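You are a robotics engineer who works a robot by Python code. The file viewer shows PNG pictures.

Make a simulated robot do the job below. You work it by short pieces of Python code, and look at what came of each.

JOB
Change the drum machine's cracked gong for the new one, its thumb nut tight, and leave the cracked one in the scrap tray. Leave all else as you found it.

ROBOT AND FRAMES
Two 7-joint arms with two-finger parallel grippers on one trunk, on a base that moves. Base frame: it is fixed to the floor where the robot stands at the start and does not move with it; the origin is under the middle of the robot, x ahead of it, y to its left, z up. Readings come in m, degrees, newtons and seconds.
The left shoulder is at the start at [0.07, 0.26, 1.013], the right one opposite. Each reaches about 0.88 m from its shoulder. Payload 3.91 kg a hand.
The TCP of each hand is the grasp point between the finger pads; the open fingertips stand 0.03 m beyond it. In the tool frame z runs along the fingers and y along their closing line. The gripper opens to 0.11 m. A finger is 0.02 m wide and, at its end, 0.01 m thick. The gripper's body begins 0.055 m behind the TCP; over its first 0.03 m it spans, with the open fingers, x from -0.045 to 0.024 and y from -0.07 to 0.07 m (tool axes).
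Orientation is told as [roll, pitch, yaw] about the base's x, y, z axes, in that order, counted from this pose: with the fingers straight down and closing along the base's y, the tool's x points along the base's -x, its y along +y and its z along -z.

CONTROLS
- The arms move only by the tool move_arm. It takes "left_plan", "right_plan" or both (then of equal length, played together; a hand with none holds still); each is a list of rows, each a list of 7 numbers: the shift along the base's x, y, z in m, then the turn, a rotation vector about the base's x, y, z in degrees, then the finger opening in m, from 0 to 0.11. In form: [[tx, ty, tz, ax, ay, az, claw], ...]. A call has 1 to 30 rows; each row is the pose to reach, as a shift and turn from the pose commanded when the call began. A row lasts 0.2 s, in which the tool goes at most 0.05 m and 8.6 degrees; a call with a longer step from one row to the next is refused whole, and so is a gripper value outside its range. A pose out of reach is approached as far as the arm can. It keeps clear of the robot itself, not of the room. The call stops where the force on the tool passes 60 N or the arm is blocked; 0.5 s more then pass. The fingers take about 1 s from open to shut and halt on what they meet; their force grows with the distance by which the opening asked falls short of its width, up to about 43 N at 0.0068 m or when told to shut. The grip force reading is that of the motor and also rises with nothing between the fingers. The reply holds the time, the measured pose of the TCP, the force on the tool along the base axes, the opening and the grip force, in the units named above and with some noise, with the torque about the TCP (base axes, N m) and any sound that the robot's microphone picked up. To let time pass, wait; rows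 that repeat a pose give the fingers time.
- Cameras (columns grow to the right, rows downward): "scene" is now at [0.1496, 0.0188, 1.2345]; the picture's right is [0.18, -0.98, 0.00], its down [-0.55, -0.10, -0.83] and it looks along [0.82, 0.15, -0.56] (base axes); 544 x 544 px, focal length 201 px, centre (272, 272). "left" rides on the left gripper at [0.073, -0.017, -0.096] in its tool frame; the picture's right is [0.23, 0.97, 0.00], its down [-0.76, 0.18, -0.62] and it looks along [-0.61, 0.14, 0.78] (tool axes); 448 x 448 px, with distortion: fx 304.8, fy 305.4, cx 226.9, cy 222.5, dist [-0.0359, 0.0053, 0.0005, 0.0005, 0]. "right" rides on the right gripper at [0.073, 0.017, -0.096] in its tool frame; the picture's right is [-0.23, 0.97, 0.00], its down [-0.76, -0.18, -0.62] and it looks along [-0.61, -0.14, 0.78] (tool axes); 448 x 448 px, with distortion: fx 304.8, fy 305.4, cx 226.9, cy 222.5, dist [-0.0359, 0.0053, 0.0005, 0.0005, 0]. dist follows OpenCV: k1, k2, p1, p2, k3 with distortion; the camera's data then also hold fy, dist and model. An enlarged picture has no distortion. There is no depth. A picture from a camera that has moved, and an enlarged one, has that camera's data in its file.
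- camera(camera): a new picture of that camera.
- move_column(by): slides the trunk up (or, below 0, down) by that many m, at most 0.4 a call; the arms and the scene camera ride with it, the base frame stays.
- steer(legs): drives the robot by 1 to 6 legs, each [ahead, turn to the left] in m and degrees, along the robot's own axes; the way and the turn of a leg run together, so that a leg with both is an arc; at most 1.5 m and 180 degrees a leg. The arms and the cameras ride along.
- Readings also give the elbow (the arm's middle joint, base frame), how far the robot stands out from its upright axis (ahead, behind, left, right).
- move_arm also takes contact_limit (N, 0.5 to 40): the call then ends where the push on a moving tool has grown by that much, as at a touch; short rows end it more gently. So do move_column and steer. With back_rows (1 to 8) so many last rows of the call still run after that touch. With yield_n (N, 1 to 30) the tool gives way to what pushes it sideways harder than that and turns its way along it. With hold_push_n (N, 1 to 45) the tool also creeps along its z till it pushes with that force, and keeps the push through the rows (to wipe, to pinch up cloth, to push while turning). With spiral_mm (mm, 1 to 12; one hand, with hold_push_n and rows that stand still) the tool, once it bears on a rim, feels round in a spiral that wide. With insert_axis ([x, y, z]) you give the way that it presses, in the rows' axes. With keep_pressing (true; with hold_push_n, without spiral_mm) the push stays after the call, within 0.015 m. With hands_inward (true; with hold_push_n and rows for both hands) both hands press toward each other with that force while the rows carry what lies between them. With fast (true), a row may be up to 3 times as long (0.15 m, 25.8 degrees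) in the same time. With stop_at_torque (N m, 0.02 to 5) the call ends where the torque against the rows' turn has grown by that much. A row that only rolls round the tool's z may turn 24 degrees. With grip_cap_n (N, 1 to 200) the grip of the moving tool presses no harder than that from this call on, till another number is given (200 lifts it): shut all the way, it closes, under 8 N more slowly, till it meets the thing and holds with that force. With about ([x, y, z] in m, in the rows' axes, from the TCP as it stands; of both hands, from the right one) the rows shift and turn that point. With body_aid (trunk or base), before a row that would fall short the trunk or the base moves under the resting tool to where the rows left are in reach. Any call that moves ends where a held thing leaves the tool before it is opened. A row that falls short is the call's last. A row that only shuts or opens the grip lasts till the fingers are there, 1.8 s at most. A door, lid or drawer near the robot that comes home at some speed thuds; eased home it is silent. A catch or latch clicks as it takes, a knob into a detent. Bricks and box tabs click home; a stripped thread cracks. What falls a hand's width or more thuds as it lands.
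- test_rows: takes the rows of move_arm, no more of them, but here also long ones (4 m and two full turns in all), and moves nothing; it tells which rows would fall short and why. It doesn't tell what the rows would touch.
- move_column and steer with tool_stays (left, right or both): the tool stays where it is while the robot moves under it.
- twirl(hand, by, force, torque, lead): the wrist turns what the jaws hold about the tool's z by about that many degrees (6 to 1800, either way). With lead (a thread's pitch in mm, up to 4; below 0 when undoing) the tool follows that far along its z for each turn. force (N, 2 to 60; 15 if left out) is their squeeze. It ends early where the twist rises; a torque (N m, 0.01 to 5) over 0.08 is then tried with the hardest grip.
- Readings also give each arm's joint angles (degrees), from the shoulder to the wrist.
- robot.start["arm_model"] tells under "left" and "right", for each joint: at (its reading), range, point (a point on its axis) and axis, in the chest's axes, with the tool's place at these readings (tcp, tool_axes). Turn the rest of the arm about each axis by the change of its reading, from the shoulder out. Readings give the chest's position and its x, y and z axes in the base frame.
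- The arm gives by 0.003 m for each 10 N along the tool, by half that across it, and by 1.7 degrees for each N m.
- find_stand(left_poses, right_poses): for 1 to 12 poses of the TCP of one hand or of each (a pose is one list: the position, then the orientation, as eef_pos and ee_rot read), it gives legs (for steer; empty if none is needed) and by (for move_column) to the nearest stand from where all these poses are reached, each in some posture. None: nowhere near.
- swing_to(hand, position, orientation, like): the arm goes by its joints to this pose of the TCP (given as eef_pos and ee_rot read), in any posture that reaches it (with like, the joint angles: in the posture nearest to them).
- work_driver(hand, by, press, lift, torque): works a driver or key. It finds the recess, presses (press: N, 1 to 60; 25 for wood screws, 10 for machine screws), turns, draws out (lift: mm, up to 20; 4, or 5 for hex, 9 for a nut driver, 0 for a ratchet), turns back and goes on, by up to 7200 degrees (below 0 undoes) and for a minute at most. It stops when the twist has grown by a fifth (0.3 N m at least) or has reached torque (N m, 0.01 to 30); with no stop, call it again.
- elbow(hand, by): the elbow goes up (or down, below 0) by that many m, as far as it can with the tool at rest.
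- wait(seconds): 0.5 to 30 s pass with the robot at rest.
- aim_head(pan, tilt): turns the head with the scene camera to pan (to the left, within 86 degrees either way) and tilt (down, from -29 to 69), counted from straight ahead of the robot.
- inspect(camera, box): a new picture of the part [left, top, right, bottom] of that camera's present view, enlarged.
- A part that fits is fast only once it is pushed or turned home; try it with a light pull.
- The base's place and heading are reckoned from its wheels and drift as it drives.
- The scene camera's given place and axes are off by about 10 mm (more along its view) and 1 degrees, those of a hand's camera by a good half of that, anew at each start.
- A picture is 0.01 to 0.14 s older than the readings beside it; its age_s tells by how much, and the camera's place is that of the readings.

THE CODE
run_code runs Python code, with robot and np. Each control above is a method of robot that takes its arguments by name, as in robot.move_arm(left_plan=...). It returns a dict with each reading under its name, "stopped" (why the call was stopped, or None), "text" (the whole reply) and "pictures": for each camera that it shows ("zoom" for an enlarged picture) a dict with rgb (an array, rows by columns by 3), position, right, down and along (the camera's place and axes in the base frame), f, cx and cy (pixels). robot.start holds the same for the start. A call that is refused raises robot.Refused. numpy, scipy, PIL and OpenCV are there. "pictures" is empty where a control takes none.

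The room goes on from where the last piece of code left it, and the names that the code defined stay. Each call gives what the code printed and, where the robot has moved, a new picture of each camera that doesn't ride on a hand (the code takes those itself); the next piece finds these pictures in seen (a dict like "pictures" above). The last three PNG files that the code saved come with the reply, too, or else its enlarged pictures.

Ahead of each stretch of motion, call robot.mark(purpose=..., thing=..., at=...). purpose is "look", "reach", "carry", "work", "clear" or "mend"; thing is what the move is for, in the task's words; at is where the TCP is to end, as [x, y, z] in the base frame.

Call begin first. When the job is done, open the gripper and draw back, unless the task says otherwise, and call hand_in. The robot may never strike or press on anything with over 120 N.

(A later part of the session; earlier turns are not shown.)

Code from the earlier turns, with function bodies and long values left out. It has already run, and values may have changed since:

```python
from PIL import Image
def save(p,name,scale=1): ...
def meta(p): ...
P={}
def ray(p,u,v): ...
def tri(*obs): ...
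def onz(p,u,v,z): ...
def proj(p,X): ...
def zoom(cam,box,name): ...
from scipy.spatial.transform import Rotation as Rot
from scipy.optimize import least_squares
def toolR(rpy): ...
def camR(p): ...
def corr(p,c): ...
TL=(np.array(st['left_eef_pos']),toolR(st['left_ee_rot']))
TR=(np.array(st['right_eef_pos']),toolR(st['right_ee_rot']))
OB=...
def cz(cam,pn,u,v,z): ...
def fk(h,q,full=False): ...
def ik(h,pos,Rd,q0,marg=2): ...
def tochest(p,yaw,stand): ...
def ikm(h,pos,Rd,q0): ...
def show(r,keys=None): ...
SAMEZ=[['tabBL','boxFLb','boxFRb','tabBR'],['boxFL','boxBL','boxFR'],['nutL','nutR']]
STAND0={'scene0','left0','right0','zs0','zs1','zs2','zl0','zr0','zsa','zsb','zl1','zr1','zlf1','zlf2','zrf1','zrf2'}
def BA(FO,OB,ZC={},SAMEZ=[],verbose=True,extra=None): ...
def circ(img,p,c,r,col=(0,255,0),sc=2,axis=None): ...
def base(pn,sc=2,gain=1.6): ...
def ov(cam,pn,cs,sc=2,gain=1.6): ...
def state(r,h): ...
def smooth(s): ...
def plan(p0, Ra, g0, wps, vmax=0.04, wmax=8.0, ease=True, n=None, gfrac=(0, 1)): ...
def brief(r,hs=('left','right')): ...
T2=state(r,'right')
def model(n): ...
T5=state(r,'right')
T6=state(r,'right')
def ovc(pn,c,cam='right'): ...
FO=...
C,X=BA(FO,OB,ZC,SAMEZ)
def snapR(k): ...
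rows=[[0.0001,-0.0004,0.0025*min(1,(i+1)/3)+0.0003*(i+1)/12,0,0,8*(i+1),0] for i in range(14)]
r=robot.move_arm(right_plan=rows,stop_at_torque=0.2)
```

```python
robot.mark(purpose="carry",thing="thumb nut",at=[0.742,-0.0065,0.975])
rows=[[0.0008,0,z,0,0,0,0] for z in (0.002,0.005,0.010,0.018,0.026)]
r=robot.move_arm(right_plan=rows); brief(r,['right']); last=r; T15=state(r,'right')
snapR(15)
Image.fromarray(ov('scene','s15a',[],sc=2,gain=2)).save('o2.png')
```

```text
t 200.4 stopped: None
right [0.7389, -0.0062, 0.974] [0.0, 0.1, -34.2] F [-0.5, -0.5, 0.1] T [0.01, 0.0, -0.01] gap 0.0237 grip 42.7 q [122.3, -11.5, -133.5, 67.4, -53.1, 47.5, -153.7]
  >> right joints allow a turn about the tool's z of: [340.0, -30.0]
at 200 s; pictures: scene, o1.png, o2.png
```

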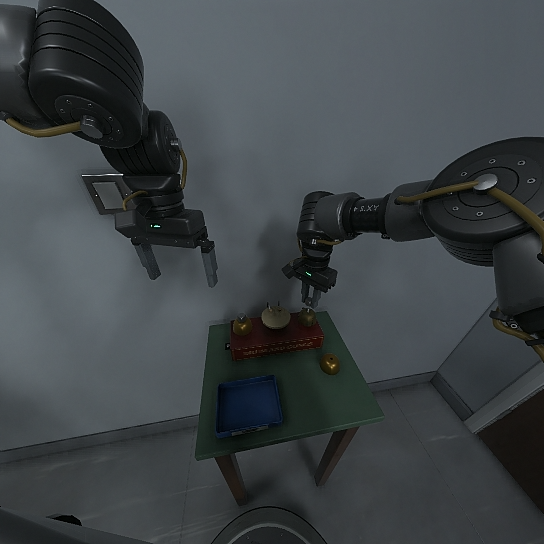

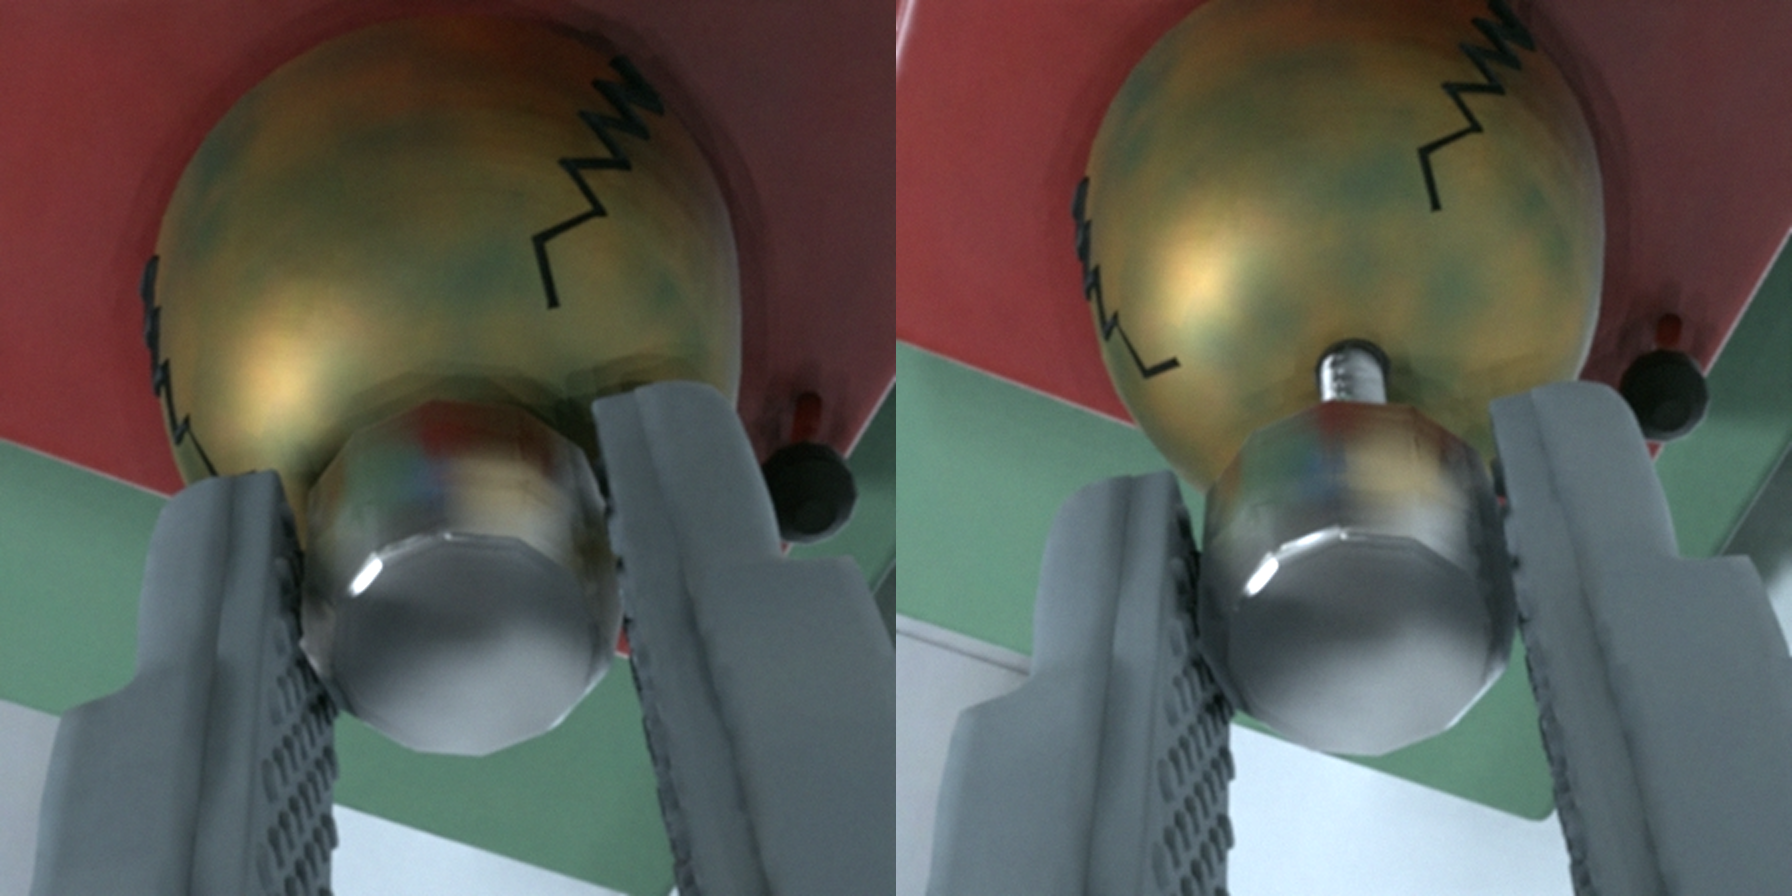

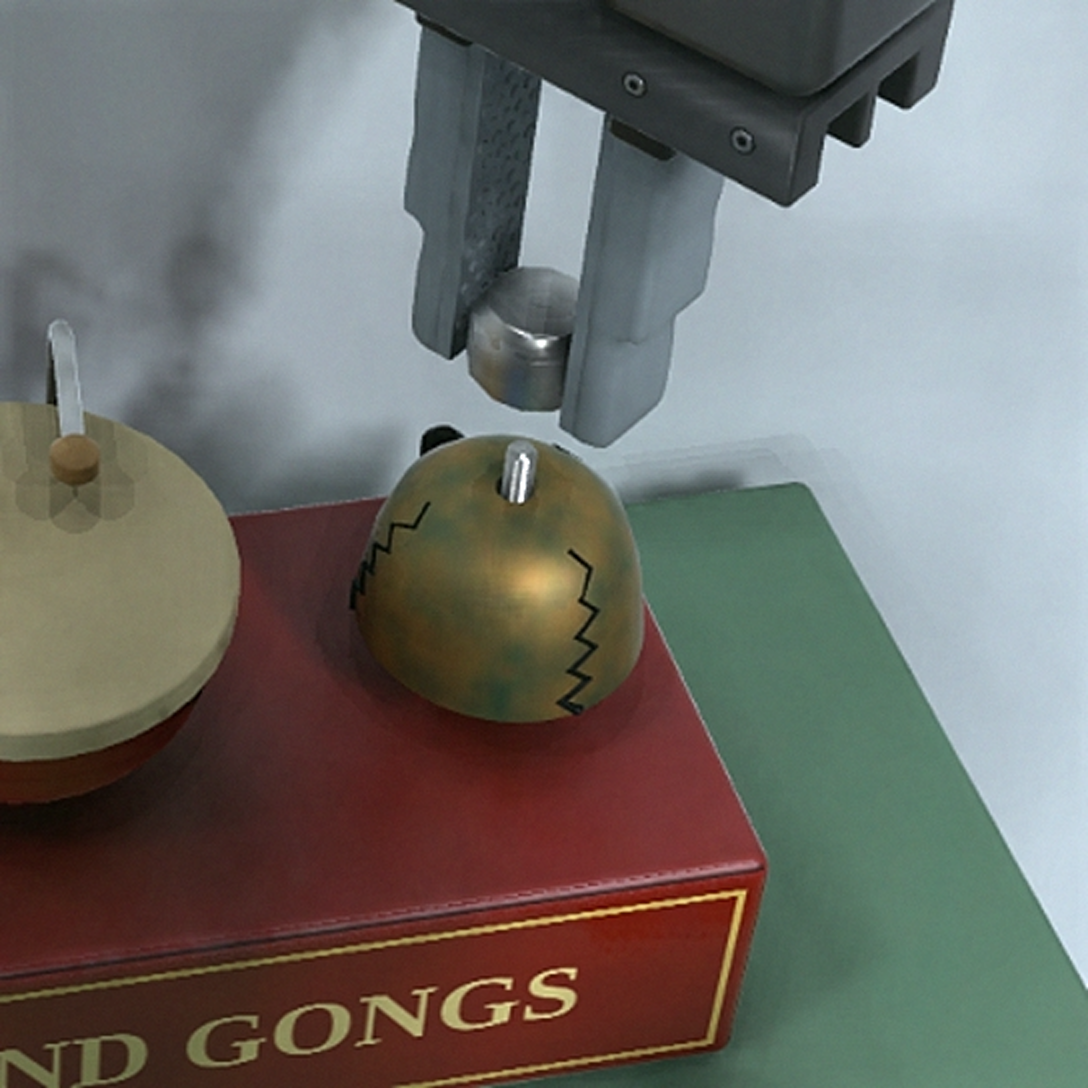

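```python
pL,RL=state(last,'left'); pL=np.array([0.5605,0.2428,1.1536])
pR=np.array([0.7405,-0.0064,0.9745]); RR=toolR([0,0,-34.2])
hoverR=pR.copy()
parkR=np.array([0.65,-0.32,1.02])
hovL=np.array([0.7415,-0.0063,0.975])
N=13
rowsR=plan(pR,RR,0,[([0.73,-0.12,1.02],),(parkR,RR,0)],n=N)
rowsL=plan(pL,toolR([0.1,-0.1,-0.25]),0.11,[([0.71,0.03,1.12],),(hovL,toolR([0,0,-27]),0.076)],n=N)
print(robot.test_rows(left_plan=rowsL,right_plan=rowsR)['text'])
print(max(np.linalg.norm(np.diff(np.array([[0]*7]+rw)[:,:3],axis=0),axis=1).max() for rw in (rowsL,rowsR)))
robot.mark(purpose="reach",thing="cracked gong",at=[0.7415,-0.0063,0.911])
r=robot.move_arm(left_plan=rowsL,right_plan=rowsR); brief(r); last=r
cmdL=hovL.copy(); cmdR=parkR.copy()
def snapL(k,box=[140,95,310,265]):
    P['left%d'%k]=robot.camera(camera='left')['pictures']['left']
    zoom('left',box,'l%da'%k); zoom('scene',[275,280,345,350],'s%da'%k)
snapL(16); TL16=state(r,'left'); gL16=r['left_finger_gap']
save(P['left16'],'l.png',2)
gm=lambda c:[(c,0.00375),(c-[0,0,0.034],0.029,(0,200,255)),(c+[0,0,0.012],0.003,(255,0,0))]
Image.fromarray(ov('left','l16a',gm(np.array([0.7418,-0.0062,0.9133])))).save('o1.png')
Image.fromarray(ov('scene','s16a',gm(np.array([0.7418,-0.0062,0.9133])))).save('o2.png')
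```

```text
every row is in reach
0.03723567966219502
t 204.0 stopped: None
left [0.7423, -0.0066, 0.9762] [-0.1, 0.4, -26.9] F [-0.4, 0.6, 0.7] T [0.0, 0.02, -0.02] gap 0.0759 grip 0.0 q [118.8, -12.2, -127.9, 61.5, -63.3, 45.5, 138.2]
right [0.6483, -0.3186, 1.0203] [-0.1, 0.1, -34.3] F [-0.6, -0.4, -0.4] T [-0.01, -0.02, 0.0] gap 0.0237 grip 43.8 q [136.9, 34.5, -133.0, 106.2, -67.6, 32.2, -172.4]
  >> left joints allow a turn about the tool's z of: [330.0, -40.0]
  >> right joints allow a turn about the tool's z of: [340.0, 0.0]
at 204 s; pictures: scene, l.png, o1.png, o2.png
```

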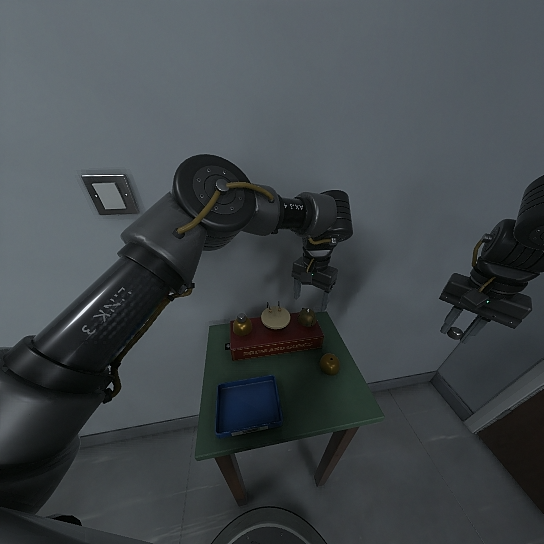

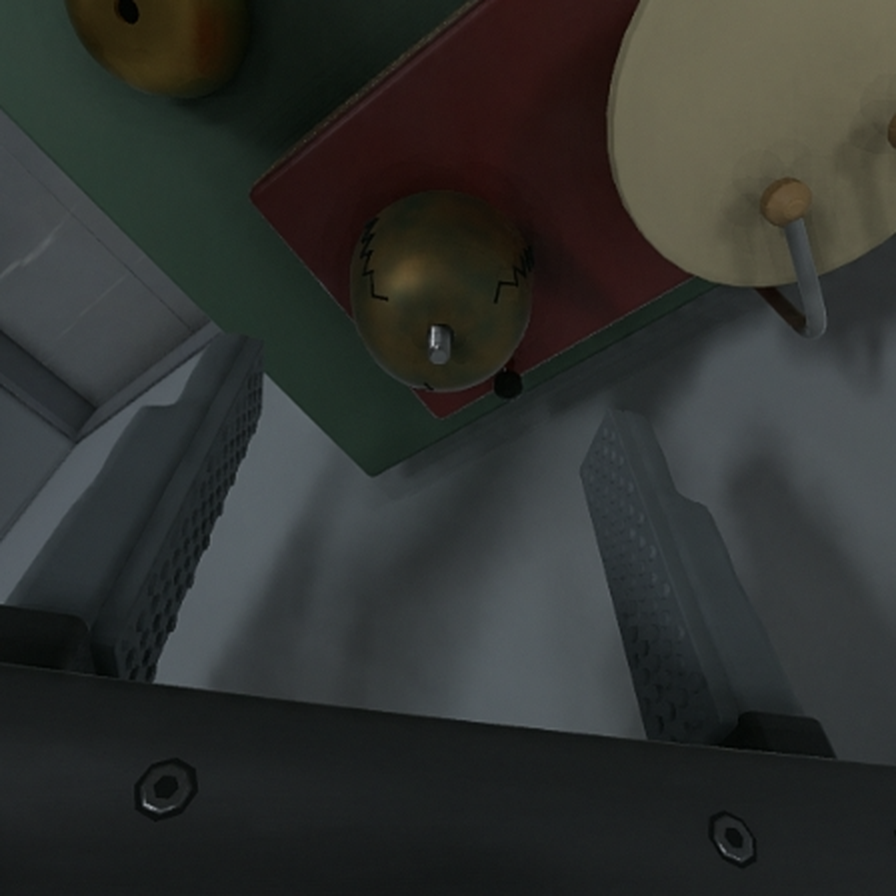

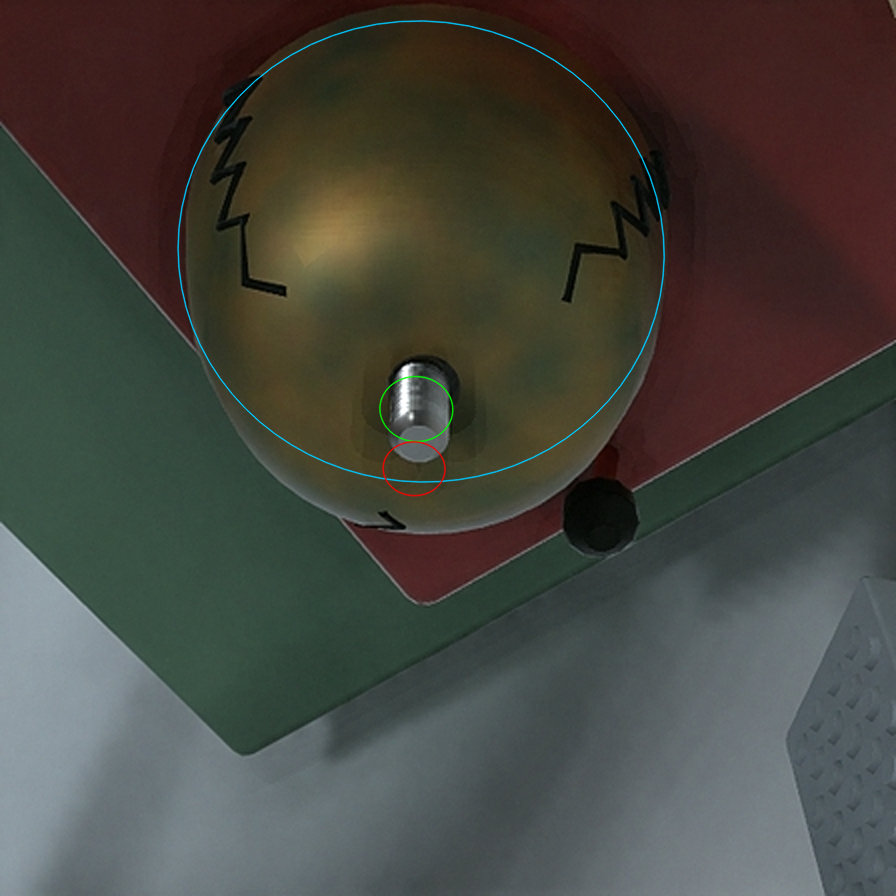

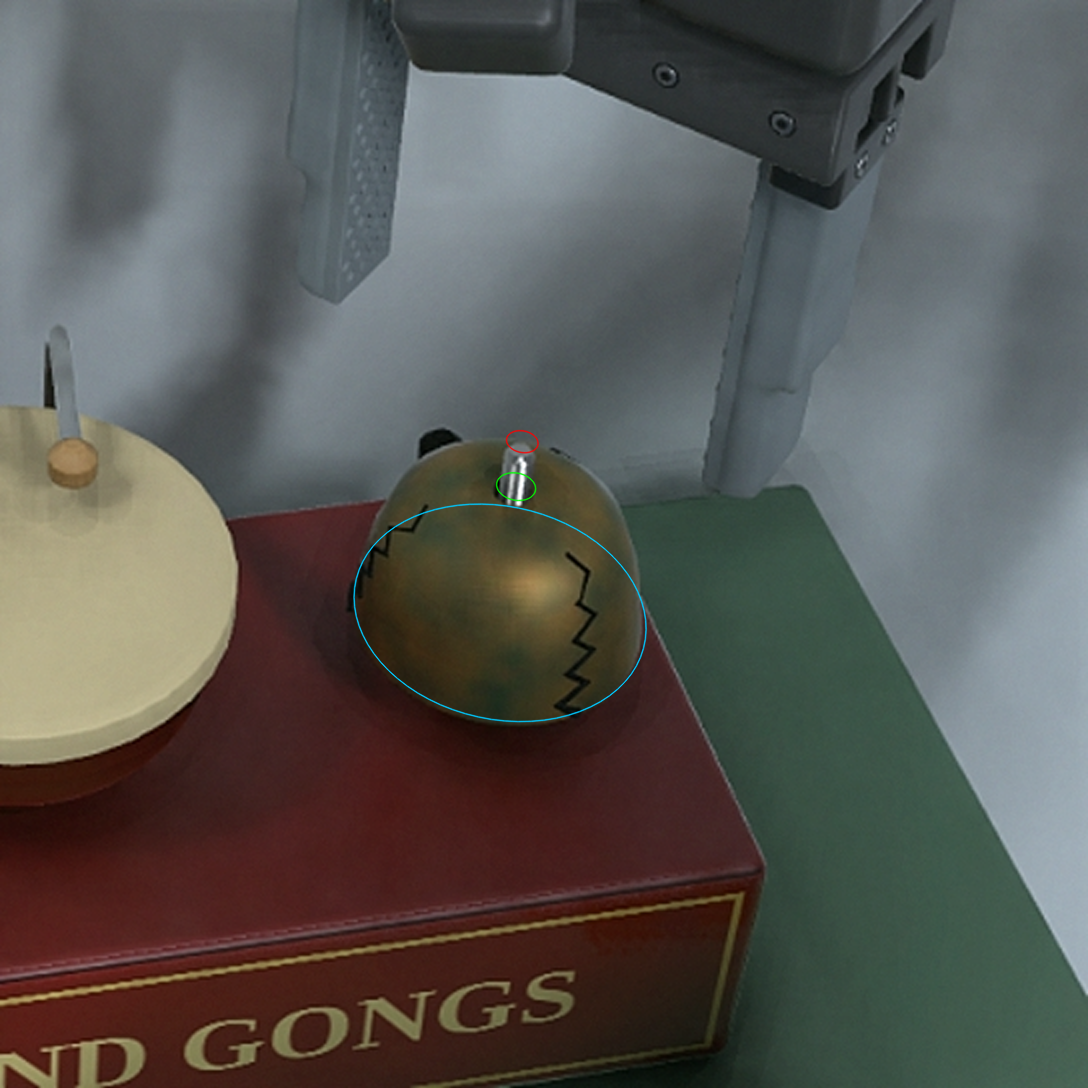

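```python
import re
def shot_of(cam,pn):
    if pn in STAND0: return (cam,0)
    return (cam,int(re.findall(r'\d+',pn)[0]))
TOOLS={('left',0):TL,('right',0):TR,('right',2):T2,('right',5):T5,('right',6):T6,('left',16):TL16}
def toolshot(T):
    for k,v in TOOLS.items():
        if v is T: return k
def BA2(FO,OB,SAMEZ=[],SAMEXY=[],verbose=True,shownames=None):
    cams=['scene','left','right']; names=list(OB)
    shots=sorted({shot_of(o[0],o[1]) for n in names for o in OB[n]}|{toolshot(f[4]) for f in FO}|{shot_of(f[0],f[1]) for f in FO})
    X0=[X[n] if n in X else tri(*[(corr(P[o[1]],C[o[0]]),o[2],o[3]) for o in OB[n]])[0] for n in names]
    ns=len(shots)
    x0=np.concatenate([np.concatenate([C[c] for c in cams]),[0.0097,0.03],[0,0,0],np.ravel([SH.get(s,np.zeros(6)) for s in shots]),np.ravel(X0)])
    base_={pn:(np.array(P[pn]['position']),camR(P[pn])) for pn in {o[1] for n in names for o in OB[n]}|{f[1] for f in FO}}
    def res(x,det=False):
        Cc={c:x[6*i:6*i+6] for i,c in enumerate(cams)}; hw,tz=x[18:20]; od=x[20:23]
        Sh=dict(zip(shots,x[23:23+6*ns].reshape(-1,6))); Xs=dict(zip(names,x[23+6*ns:].reshape(-1,3)))
        RC={c:Rot.from_rotvec(Cc[c][3:]).as_matrix() for c in cams}
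        RS=dict(zip(shots,Rot.from_rotvec(x[23:23+6*ns].reshape(-1,6)[:,3:].copy()).as_matrix()))
        r=[];D=[]
        def pj(c,pn,Xw,pert=True):
            o,Rc=base_[pn]; o=o+Rc@Cc[c][:3]; Rc=Rc@RC[c]
            if pert:
                s=shot_of(c,pn); piv=TOOLS[s][0] if s in TOOLS else o
                o=piv+RS[s]@(o-piv)+Sh[s][:3]; Rc=RS[s]@Rc
            q=dict(P[pn]); q['position']=o; q['right'],q['down'],q['along']=Rc.T
            return proj(q,Xw)
        for c in cams:
            s=1 if c=='scene' else 0.6
            r+=list(Cc[c][:3]/(np.array([.008,.008,.012])*s))+list(Cc[c][3:]/(np.radians(0.8)*s))
        for s in shots: r+=list(Sh[s]/([.0006]*3+[.001]*3 if s[0]=='scene' else [.001]*3+[.0025]*3))
        r+=[(hw-.01)/.0005,(tz-.03)/.001]+list(od/[.003,.003,.005])
        Ro=Rot.from_euler('z',od[2]).as_matrix()
        for c,pn,u,v,T,sx,sy,g in FO:
            loc=T[1]@np.array([sx*hw,sy*g/2,tz])
            if c=='scene':
                s=toolshot(T); e=pj(c,pn,T[0]+Sh[s][:3]+RS[s]@loc)
            else: e=pj(c,pn,T[0]+loc,False)
            e=(e-[u,v])/P[pn]['f']*300
            r+=list(e/0.8); D.append((pn,e.round(1)))
        for n in names:
            for o in OB[n]:
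                c,pn,u,v=o[:4]; Xw=Xs[n]
                if pn in STAND0: Xw=Ro@Xw+[od[0],od[1],0]
                e=(pj(c,pn,Xw)-[u,v])/P[pn]['f']*300
                r+=list(e/(o[4] if len(o)>4 else 0.5)); D.append((n,pn,e.round(1)))
        for g in SAMEZ:
            for n in g[1:]: r.append((Xs[n][2]-Xs[g[0]][2])/.001)
        for g in SAMEXY:
            for n in g[1:]: r+=list((Xs[n][:2]-Xs[g[0]][:2])/.0004)
        return (Cc,Xs,Sh,D,hw,tz,od) if det else np.array(r)
    s=least_squares(res,x0,loss='soft_l1',x_scale=0.002,max_nfev=15)
    Cc,Xs,Sh,D,hw,tz,od=res(s.x,True)
    if verbose:
        for c in Cc: print(c,(Cc[c][:3]*1000).round(1),np.degrees(Cc[c][3:]).round(2))
        print('hw,tz',round(hw,4),round(tz,4),'od',od.round(4))
        for n in (shownames or Xs): print(n,Xs[n].round(4))
        for k in Sh:
            if k[1]>=16: print(k,(Sh[k][:3]*1000).round(1),np.degrees(Sh[k][3:]).round(2))
        print([d for d in D if np.abs(d[-1]).max()>1.0])
    return Cc,Xs,Sh
SH={}
OB['crack1']+=[('left','l16a',143,145.3),('scene','s16a',283.3,276.3)]
OB['crack2']+=[('left','l16a',283,150.5),('scene','s16a',213.3,253)]
OB['boxBR']+=[('left','l16a',212,302.5)]
OB['tabBR']+=[('left','l16a',122,378),('scene','s16a',402.5,243)]
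OB['boxFR']+=[('left','left16',124.5,97),('scene','s16a',382,433)]
OB['hole']+=[('left','left16',63.3,4.8)]
OB['stud']=[('left','l16a',209.3,221.7,0.3),('scene','s16a',260,223.5,0.3)]
FO+=[('left','l16a',432,288.5,TL16,1,1,gL16),('left','l16a',392.5,371,TL16,-1,1,gL16),('scene','s16a',169,152,TL16,1,1,gL16),('scene','s16a',194.5,127,TL16,-1,1,gL16),('scene','s16a',351.5,244,TL16,1,-1,gL16)]
SAMEXY=[['stud','nutR','nutUp']]
import time;t0=time.time()
C,X,SH=BA2(FO,OB,SAMEZ,SAMEXY); print(time.time()-t0)
trueL=TL16[0]+SH[('left',16)][:3]; print('true TCP',trueL,'stud-TCP',X['stud']-trueL)
```

```text
scene [  0.5  -9.1 -13.1] [ 0.25 -0.66 -0.38]
left [  3.1 -11.9   6.2] [0.45 0.24 0.2 ]
right [-8.8  1.9 -0.9] [-0.27  0.45  0.23]
hw,tz 0.0097 0.03 od [ 0.0001  0.0011 -0.0013]
nutL [0.6716 0.1812 0.9291]
screw [0.6553 0.2305 0.8028]
boxFL [0.6077 0.1977 0.8581]
boxBL [0.7081 0.2365 0.8578]
boxFLb [0.6083 0.1976 0.8017]
tabBL [0.7197 0.3258 0.8014]
hole [ 0.6493 -0.0825  0.8337]
lab1 [0.4626 0.059  0.8073]
lab2 [0.4646 0.0604 0.8215]
nutR [ 0.7417 -0.0058  0.93  ]
boxFR [ 0.7053 -0.0605  0.8578]
boxFRb [ 0.7063 -0.0607  0.8017]
tabBR [ 0.8731 -0.0808  0.8005]
crack1 [ 0.7285 -0.0165  0.9106]
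crack2 [0.7363 0.0106 0.9105]
hamL [0.7075 0.1955 0.8863]
boxBR [ 0.8043 -0.0225  0.8586]
nutUp [ 0.7415 -0.0058  0.9333]
stud [ 0.7415 -0.0059  0.9234]
('left', 16) [ 0.9 -0.4  0. ] [-0.03  0.05  0.06]
('scene', 16) [-0.1 -0.  -0. ] [0.   0.01 0.  ]
[('zrf2', array([ 0.4, -1.1])), ('zsa', array([-1.2, -0.5])), ('r2a', array([-0.9,  1.3])), ('r5a', array([ 1.2, -0.5])), ('r5a', array([-1.4,  0.5])), ('l16a', array([-0.7,  1.1])), ('l16a', array([-0.6,  1.2])), ('s16a', array([-0.5, -1.4]))]
14.398446559906006
true TCP [ 0.74318939 -0.00695618  0.97624918] stud-TCP [-0.00168662  0.00108249 -0.05280006]
at 204 s; pictures: none, as the robot has not moved
```

```python
d=np.array([-0.0017,0.0011,-0.0642])
rows=[[d[0]*min(1,s*3),d[1]*min(1,s*3),d[2]*s,0,-0.3*min(1,s*2),0,0.076-0.006*s] for s in (0.15,0.45,0.75,0.93,1.0)]
r=robot.move_arm(left_plan=rows); brief(r,['left']); cmdL=cmdL+d
snapL(17,[125,130,315,320]); TL17=state(r,'left'); gL17=r['left_finger_gap']
r=robot.move_arm(left_plan=[[0,0,0,0,0,0,0]],grip_cap_n=16); brief(r,['left']); last=r
snapL(18,[125,130,315,320]); TL18=state(r,'left'); gL18=r['left_finger_gap']
Image.fromarray(np.hstack([ov('left','l17a',[],gain=2),ov('left','l18a',[],gain=2)])).save('o1.png')
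Image.fromarray(ov('scene','s18a',[])).save('o2.png')
```

```text
t 205.4 stopped: None
left [0.74, -0.0066, 0.9107] [0.0, -0.3, -26.8] F [0.3, -0.9, 0.2] T [0.02, -0.02, 0.01] gap 0.0709 grip 0.0 q [110.9, -9.9, -123.5, 64.0, -64.2, 34.1, 139.2]
  >> left joints allow a turn about the tool's z of: [330.0, -40.0]
t 207.6 stopped: None
left [0.7395, -0.0064, 0.9102] [0.1, -0.1, -26.7] F [-0.2, -0.6, 0.3] T [0.02, 0.01, 0.02] gap 0.0561 grip 12.9 q [110.8, -10.0, -123.5, 64.0, -64.4, 34.1, 139.2]
  >> left_mean force: [-0.07, 0.02, 0.0]
  >> right_mean force: [0.11, 0.11, -0.63]
  >> left joints allow a turn about the tool's z of: [330.0, -40.0]
at 208 s; pictures: scene, o1.png, o2.png
```

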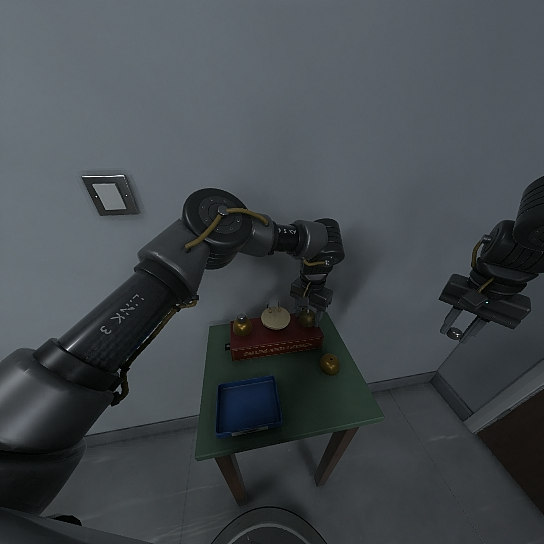

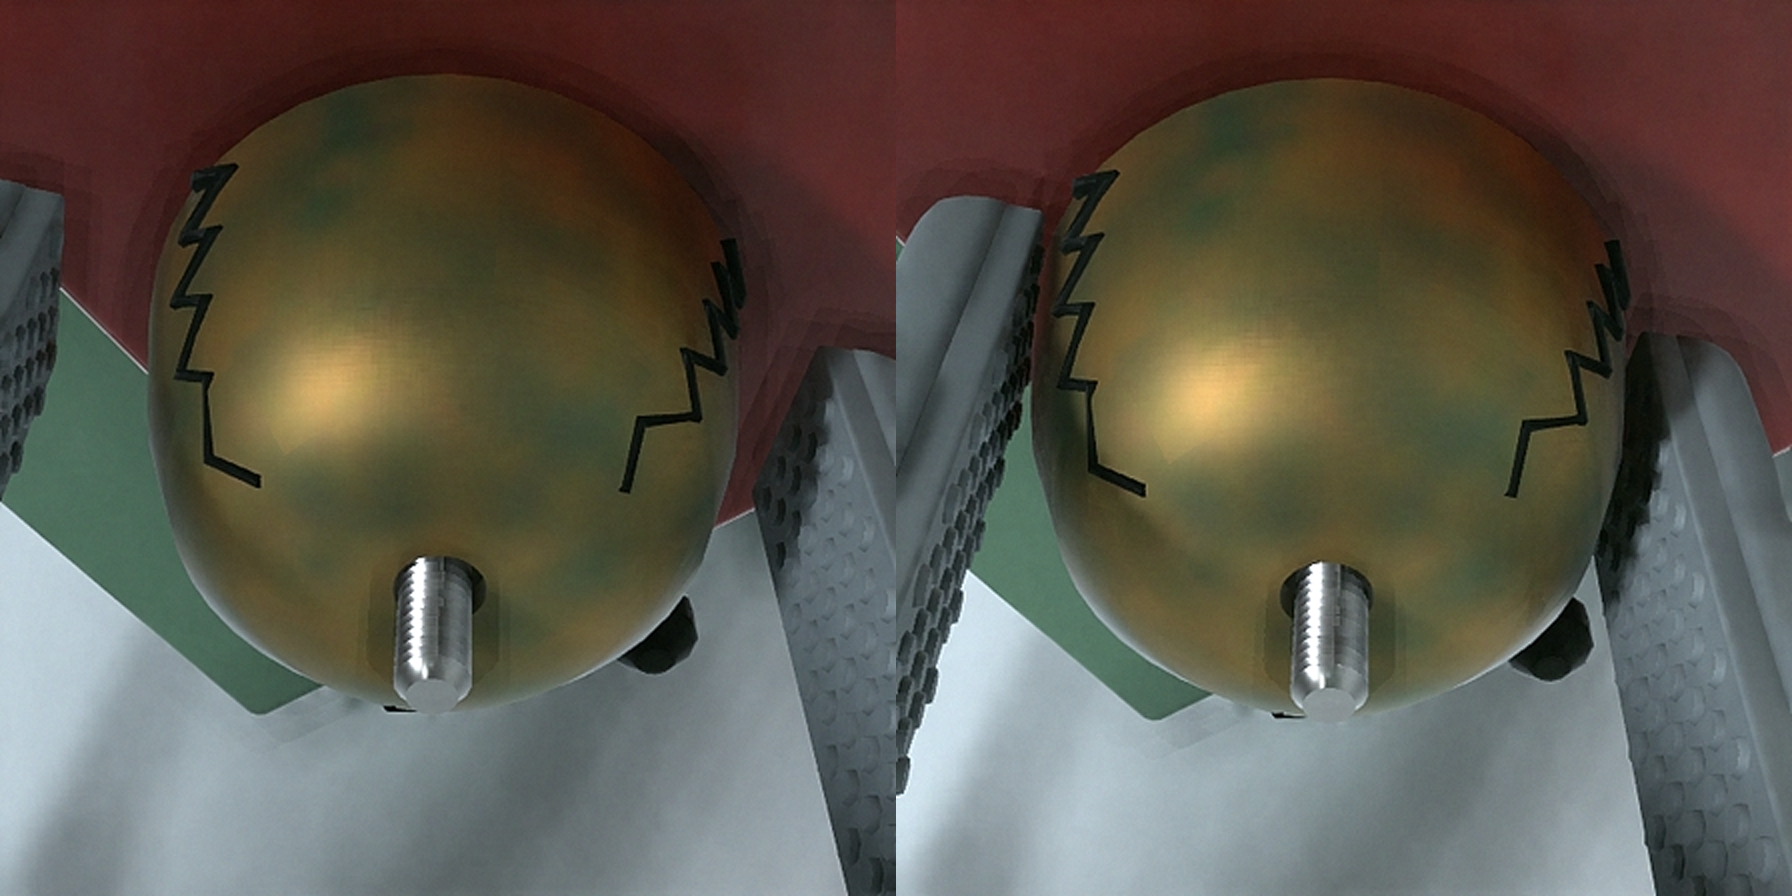

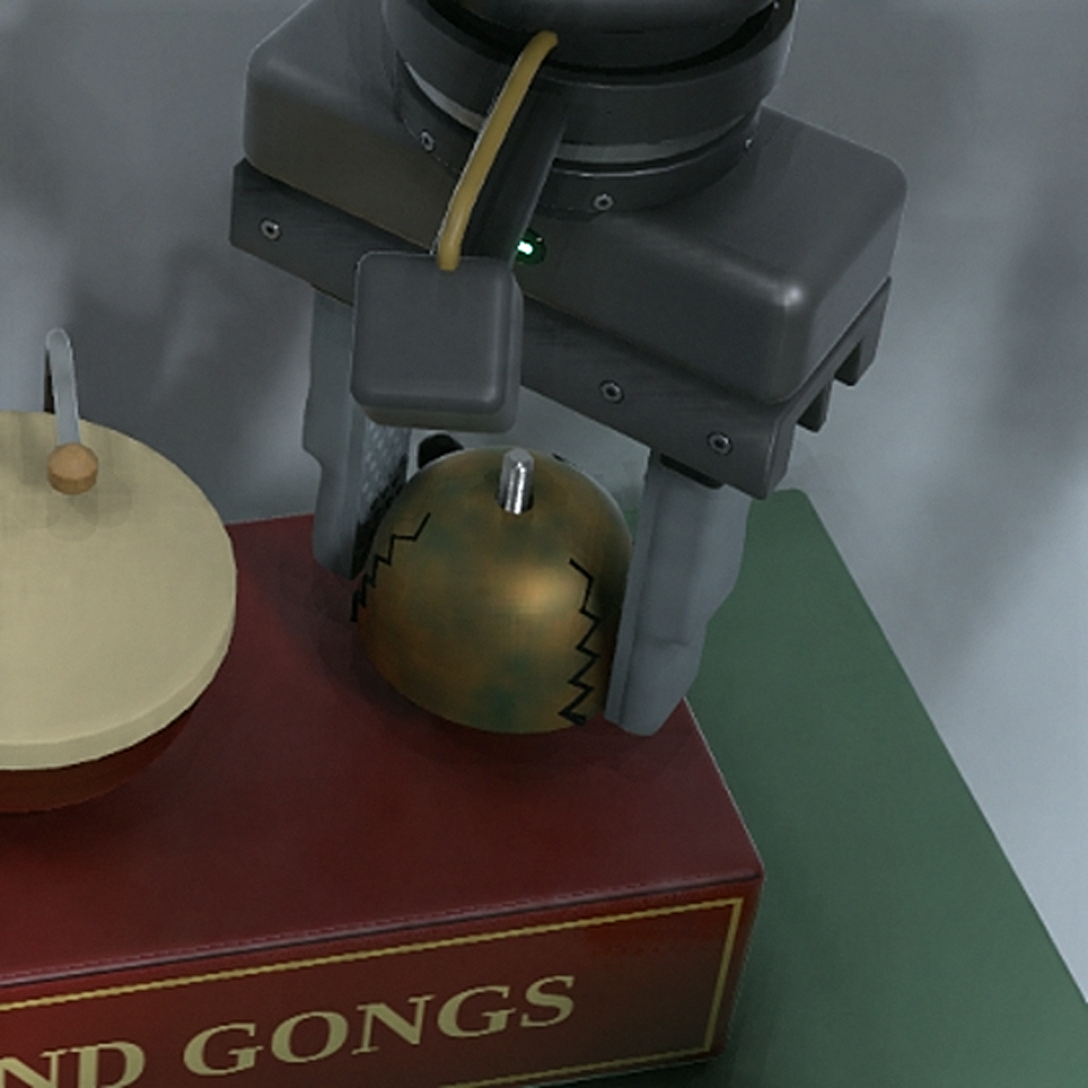

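```python
graspL=cmdL.copy()
zoom('scene',[200,360,300,460],'s18b')
zt=tri((corr(P['zl1'],C['left']),68,119),(corr(P['zs0'],C['scene']),235,272),(corr(P['s1a'],C['scene']),228,337)); print(zt)
zt=tri((corr(P['zl1'],C['left']),325,76),(corr(P['zs0'],C['scene']),66,291)); print(zt)
RLc=toolR([0,0,-27])
for yaw in (-27,-35,-45,-55):
  for tp in ([0.512,0.095,0.836],[0.503,0.115,0.836]):
    d=np.array(tp)-cmdL
    rows=[[0,0,0.06,0,0,0,0],[d[0],d[1],0.04,0,0,yaw+27,0],[*d,0,0,yaw+27,0]]
    print(yaw,tp,robot.test_rows(left_plan=[[float(v) for v in r] for r in rows])['text'][:300])
save(P['s18b'],'o1.png',2)
```

```text
(array([0.5797, 0.068 , 0.8199]), [0.0006, 0.0013, 0.0016])
(array([0.5264, 0.2059, 0.8237]), [0.0005, 0.0005])
-27 [0.512, 0.095, 0.836] left hand would fall short: row 2, 3 (row 2: joint 5, 7 at its end (1 is at the shoulder); short by 0.049 m and 0.0 degrees; the last pose is in reach with the trunk moved by 0.1 m; with body_aid the robot looks for a place from which the rows are in reach)
-27 [0.503, 0.115, 0.836] left hand would fall short: row 2, 3 (row 2: joint 5, 7 at its end (1 is at the shoulder); short by 0.057 m and 0.0 degrees; the last pose is in reach with the trunk moved by 0.1 m; with body_aid the robot looks for a place from which the rows are in reach)
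-35 [0.512, 0.095, 0.836] left hand would fall short: row 2, 3 (row 2: joint 5, 7 at its end (1 is at the shoulder); short by 0.013 m and 0.0 degrees; another posture of the arm reaches the last pose; with body_aid the robot looks for a place from which the rows are in reach)
-35 [0.503, 0.115, 0.836] every row is in reach
-45 [0.512, 0.095, 0.836] every row is in reach
-45 [0.503, 0.115, 0.836] every row is in reach
-55 [0.512, 0.095, 0.836] every row is in reach
-55 [0.503, 0.115, 0.836] every row is in reach
at 208 s; pictures: scene, o1.png
```

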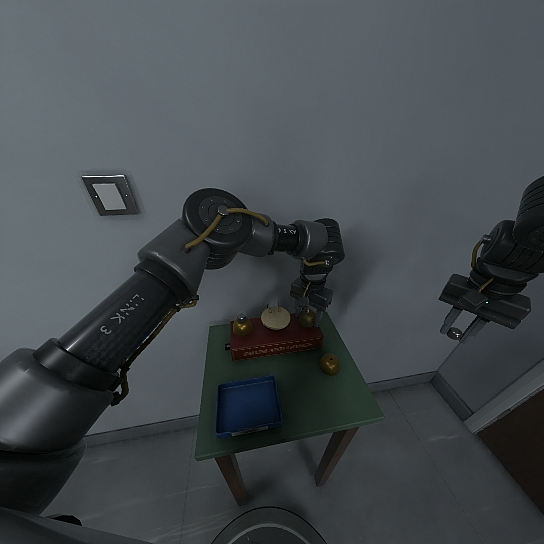

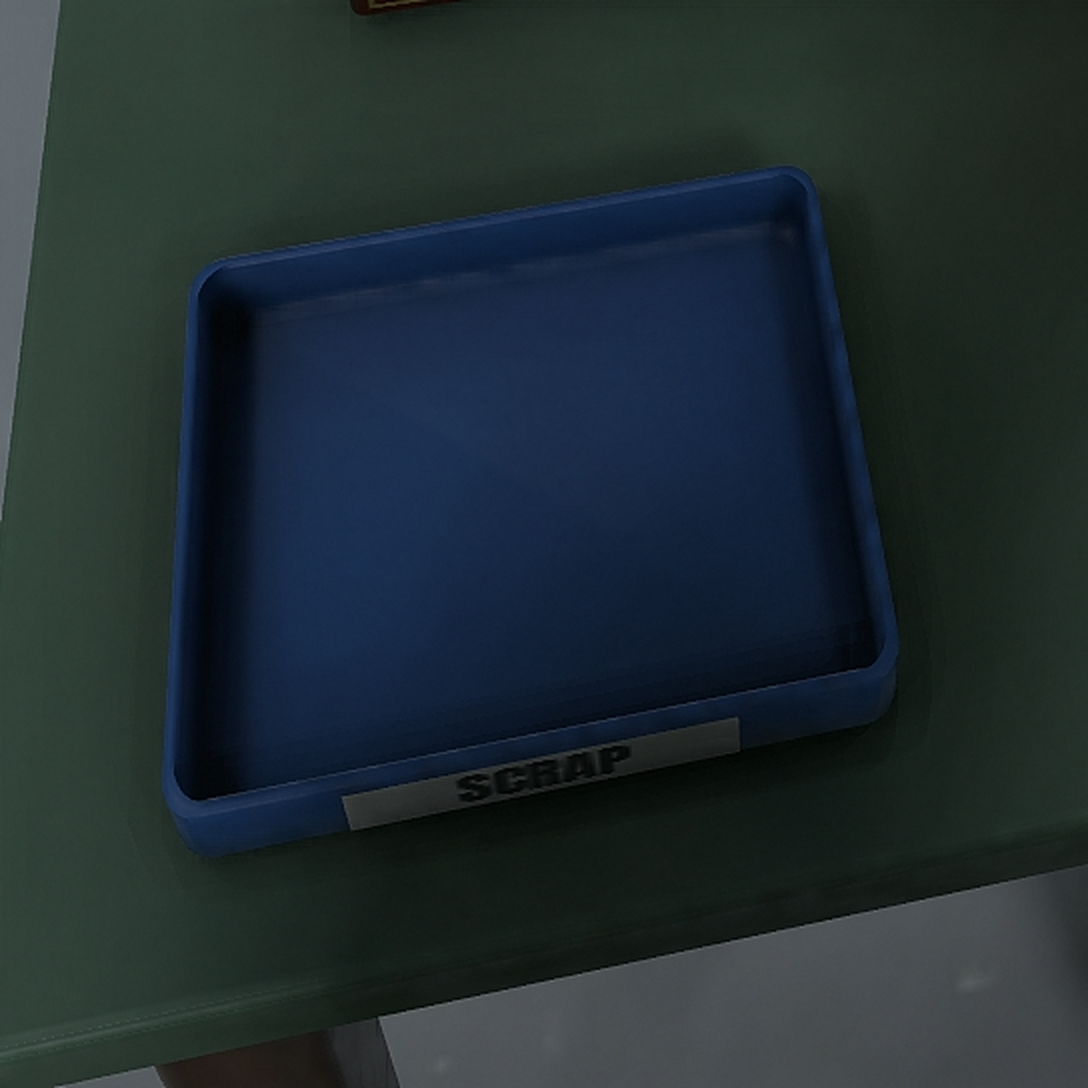

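```python
cs=np.array([cz('scene','s18b',u/2,v/2,0.823) for u,v in [(199,272),(803,171),(884,663),(172,805)]]); print(cs, np.linalg.norm(cs-np.roll(cs,1,0),axis=1))
trayc=cs.mean(0); print(trayc)
robot.mark(purpose="carry",thing="cracked gong",at=[float(trayc[0]),float(trayc[1]),0.835])
up=[[0,0,z,0,0,0,0] for z in (0.004,0.012,0.028,0.052)]
p1=cmdL+[0,0,0.052]; tgt=np.array([trayc[0],trayc[1],0.862])
rw=plan(p1,RLc,0,[(p1+[0,0,0.05],),([trayc[0]+0.02,trayc[1]-0.03,1.02],),(tgt,toolR([0,0,-45]),0)],vmax=0.04,ease=False)
rows=up+[[r_[0],r_[1],r_[2]+0.052]+r_[3:] for r_ in rw]
print(len(rows),np.round(np.array(rows)[:,:3]+cmdL,3))
print(robot.test_rows(left_plan=rows)['text'])
r=robot.move_arm(left_plan=rows); brief(r,['left']); last=r; cmdL=tgt.copy()
P['left19']=robot.camera(camera='left')['pictures']['left']; zoom('left',[125,130,315,320],'l19a'); zoom('scene',[275,280,345,350],'s19a'); zoom('scene',[200,360,300,460],'s19b')
Image.fromarray(np.hstack([ov('left','left19',[],gain=2),ov('left','l19a',[],gain=2)])).save('o1.png')
Image.fromarray(np.hstack([ov('scene','s19a',[],sc=1),ov('scene','s19b',[],sc=1)])).save('o2.png')
```

```text
[[0.526  0.2036 0.823 ]
 [0.5774 0.0682 0.823 ]
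 [0.4794 0.0326 0.823 ]
 [0.4286 0.1665 0.823 ]] [0.10422653 0.1448279  0.10426581 0.1432126 ]
[0.50285  0.117725 0.823   ]
16 [[ 0.74  -0.005  0.915]
 [ 0.74  -0.005  0.923]
 [ 0.74  -0.005  0.939]
 [ 0.74  -0.005  0.963]
 [ 0.736 -0.003  0.974]
 [ 0.724  0.002  0.984]
 [ 0.706  0.01   0.99 ]
 [ 0.683  0.02   0.994]
 [ 0.657  0.032  0.994]
 [ 0.629  0.045  0.99 ]
 [ 0.6    0.059  0.982]
 [ 0.573  0.073  0.969]
 [ 0.548  0.086  0.951]
 [ 0.527  0.098  0.928]
 [ 0.512  0.109  0.898]
 [ 0.503  0.118  0.862]]
every row is in reach
t 211.4 stopped: None
left [0.5006, 0.1204, 0.8622] [0.0, -0.3, -44.7] F [-0.3, 1.3, -2.7] T [-0.01, 0.01, -0.01] gap 0.0562 grip 12.9 q [109.5, 14.3, -111.7, 136.6, -64.9, 1.1, 164.4]
  >> left joints allow a turn about the tool's z of: [330.0, 0.0]
at 211 s; pictures: scene, o1.png, o2.png
```

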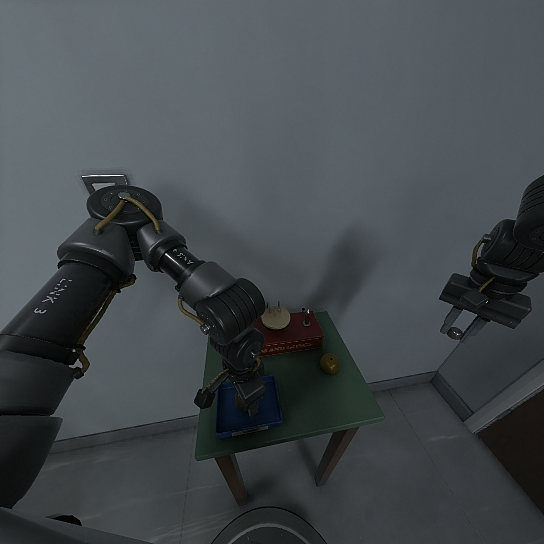

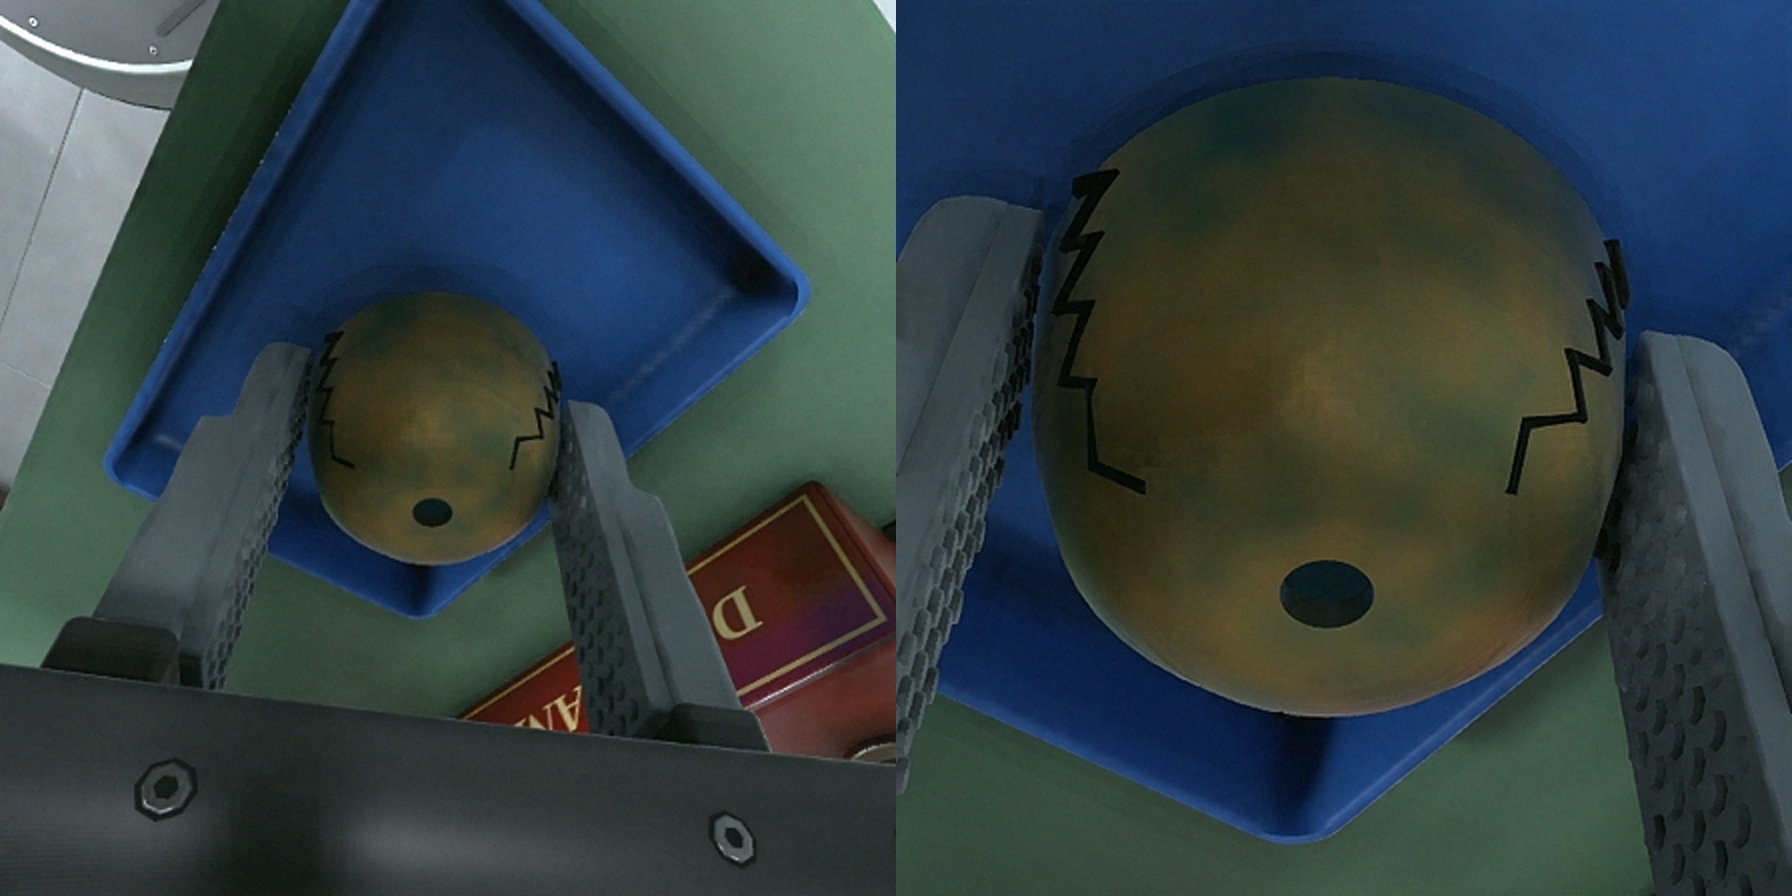

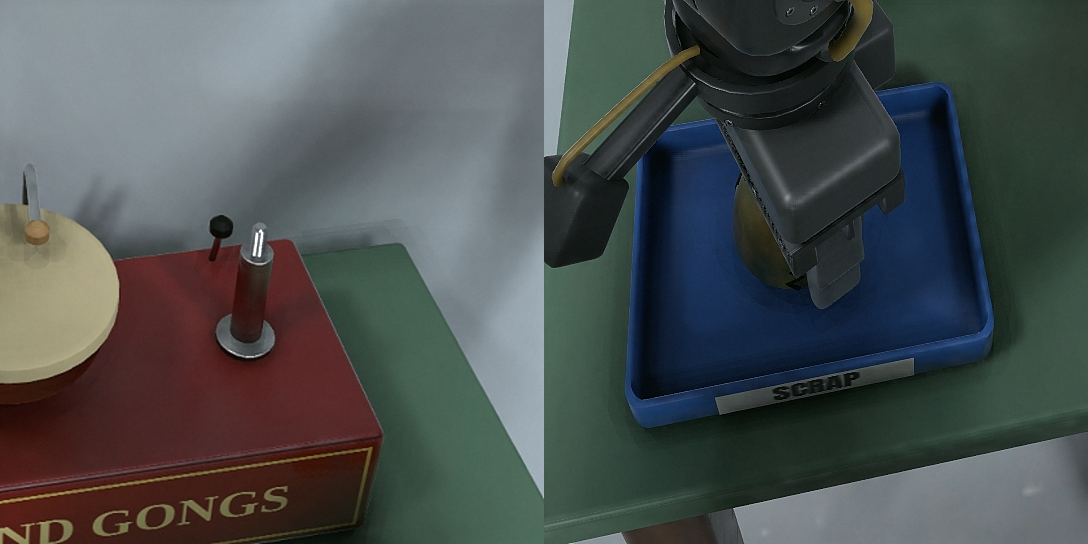

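```python
a=cz('left','left19',800/2,292/2,0.823); b=cz('left','left19',108/2,468/2,0.823); c=cz('left','left19',423/2,611/2,0.823); print(a,b,c,(a+b)/2)
off=np.clip((a+b)[:2]/2-np.array(last['left_eef_pos'][:2]),-0.004,0.004); print(off)
rows=[[off[0],off[1],z,0,0,0,0] for z in (-0.005,-0.010,-0.015,-0.020,-0.023,-0.025,-0.027,-0.029,-0.031,-0.033)]
r=robot.move_arm(left_plan=rows,contact_limit=4); brief(r,['left']); last=r
P['left20']=robot.camera(camera='left')['pictures']['left']; zoom('left',[125,130,315,320],'l20a')
Image.fromarray(np.hstack([ov('left','left20',[],gain=2),ov('left','l20a',[],gain=2)])).save('o1.png')
```

```text
[0.5206 0.2028 0.823 ] [0.4752 0.0351 0.823 ] [0.5703 0.0726 0.823 ] [0.4979  0.11895 0.823  ]
[-0.0027  -0.00145]
t 213.7 stopped: stopped in row 9 (left hand): the force on the tool changed by as much as was asked; the commanded pose now lies on the row's line, as far along as the tool got
left [0.4991, 0.117, 0.8348] [0.2, -0.2, -44.8] F [-0.9, -0.4, -0.6] T [0.02, 0.0, -0.02] gap 0.0562 grip 13.2 q [106.2, 12.1, -114.6, 135.0, -64.2, -3.3, 164.2]
  >> left joints allow a turn about the tool's z of: [330.0, 0.0]
  >> stopped in row 9 (left hand): the force on the tool changed by as much as was asked; the commanded pose now lies on the row's line, as far along as the tool got
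at 214 s; pictures: scene, o1.png
```

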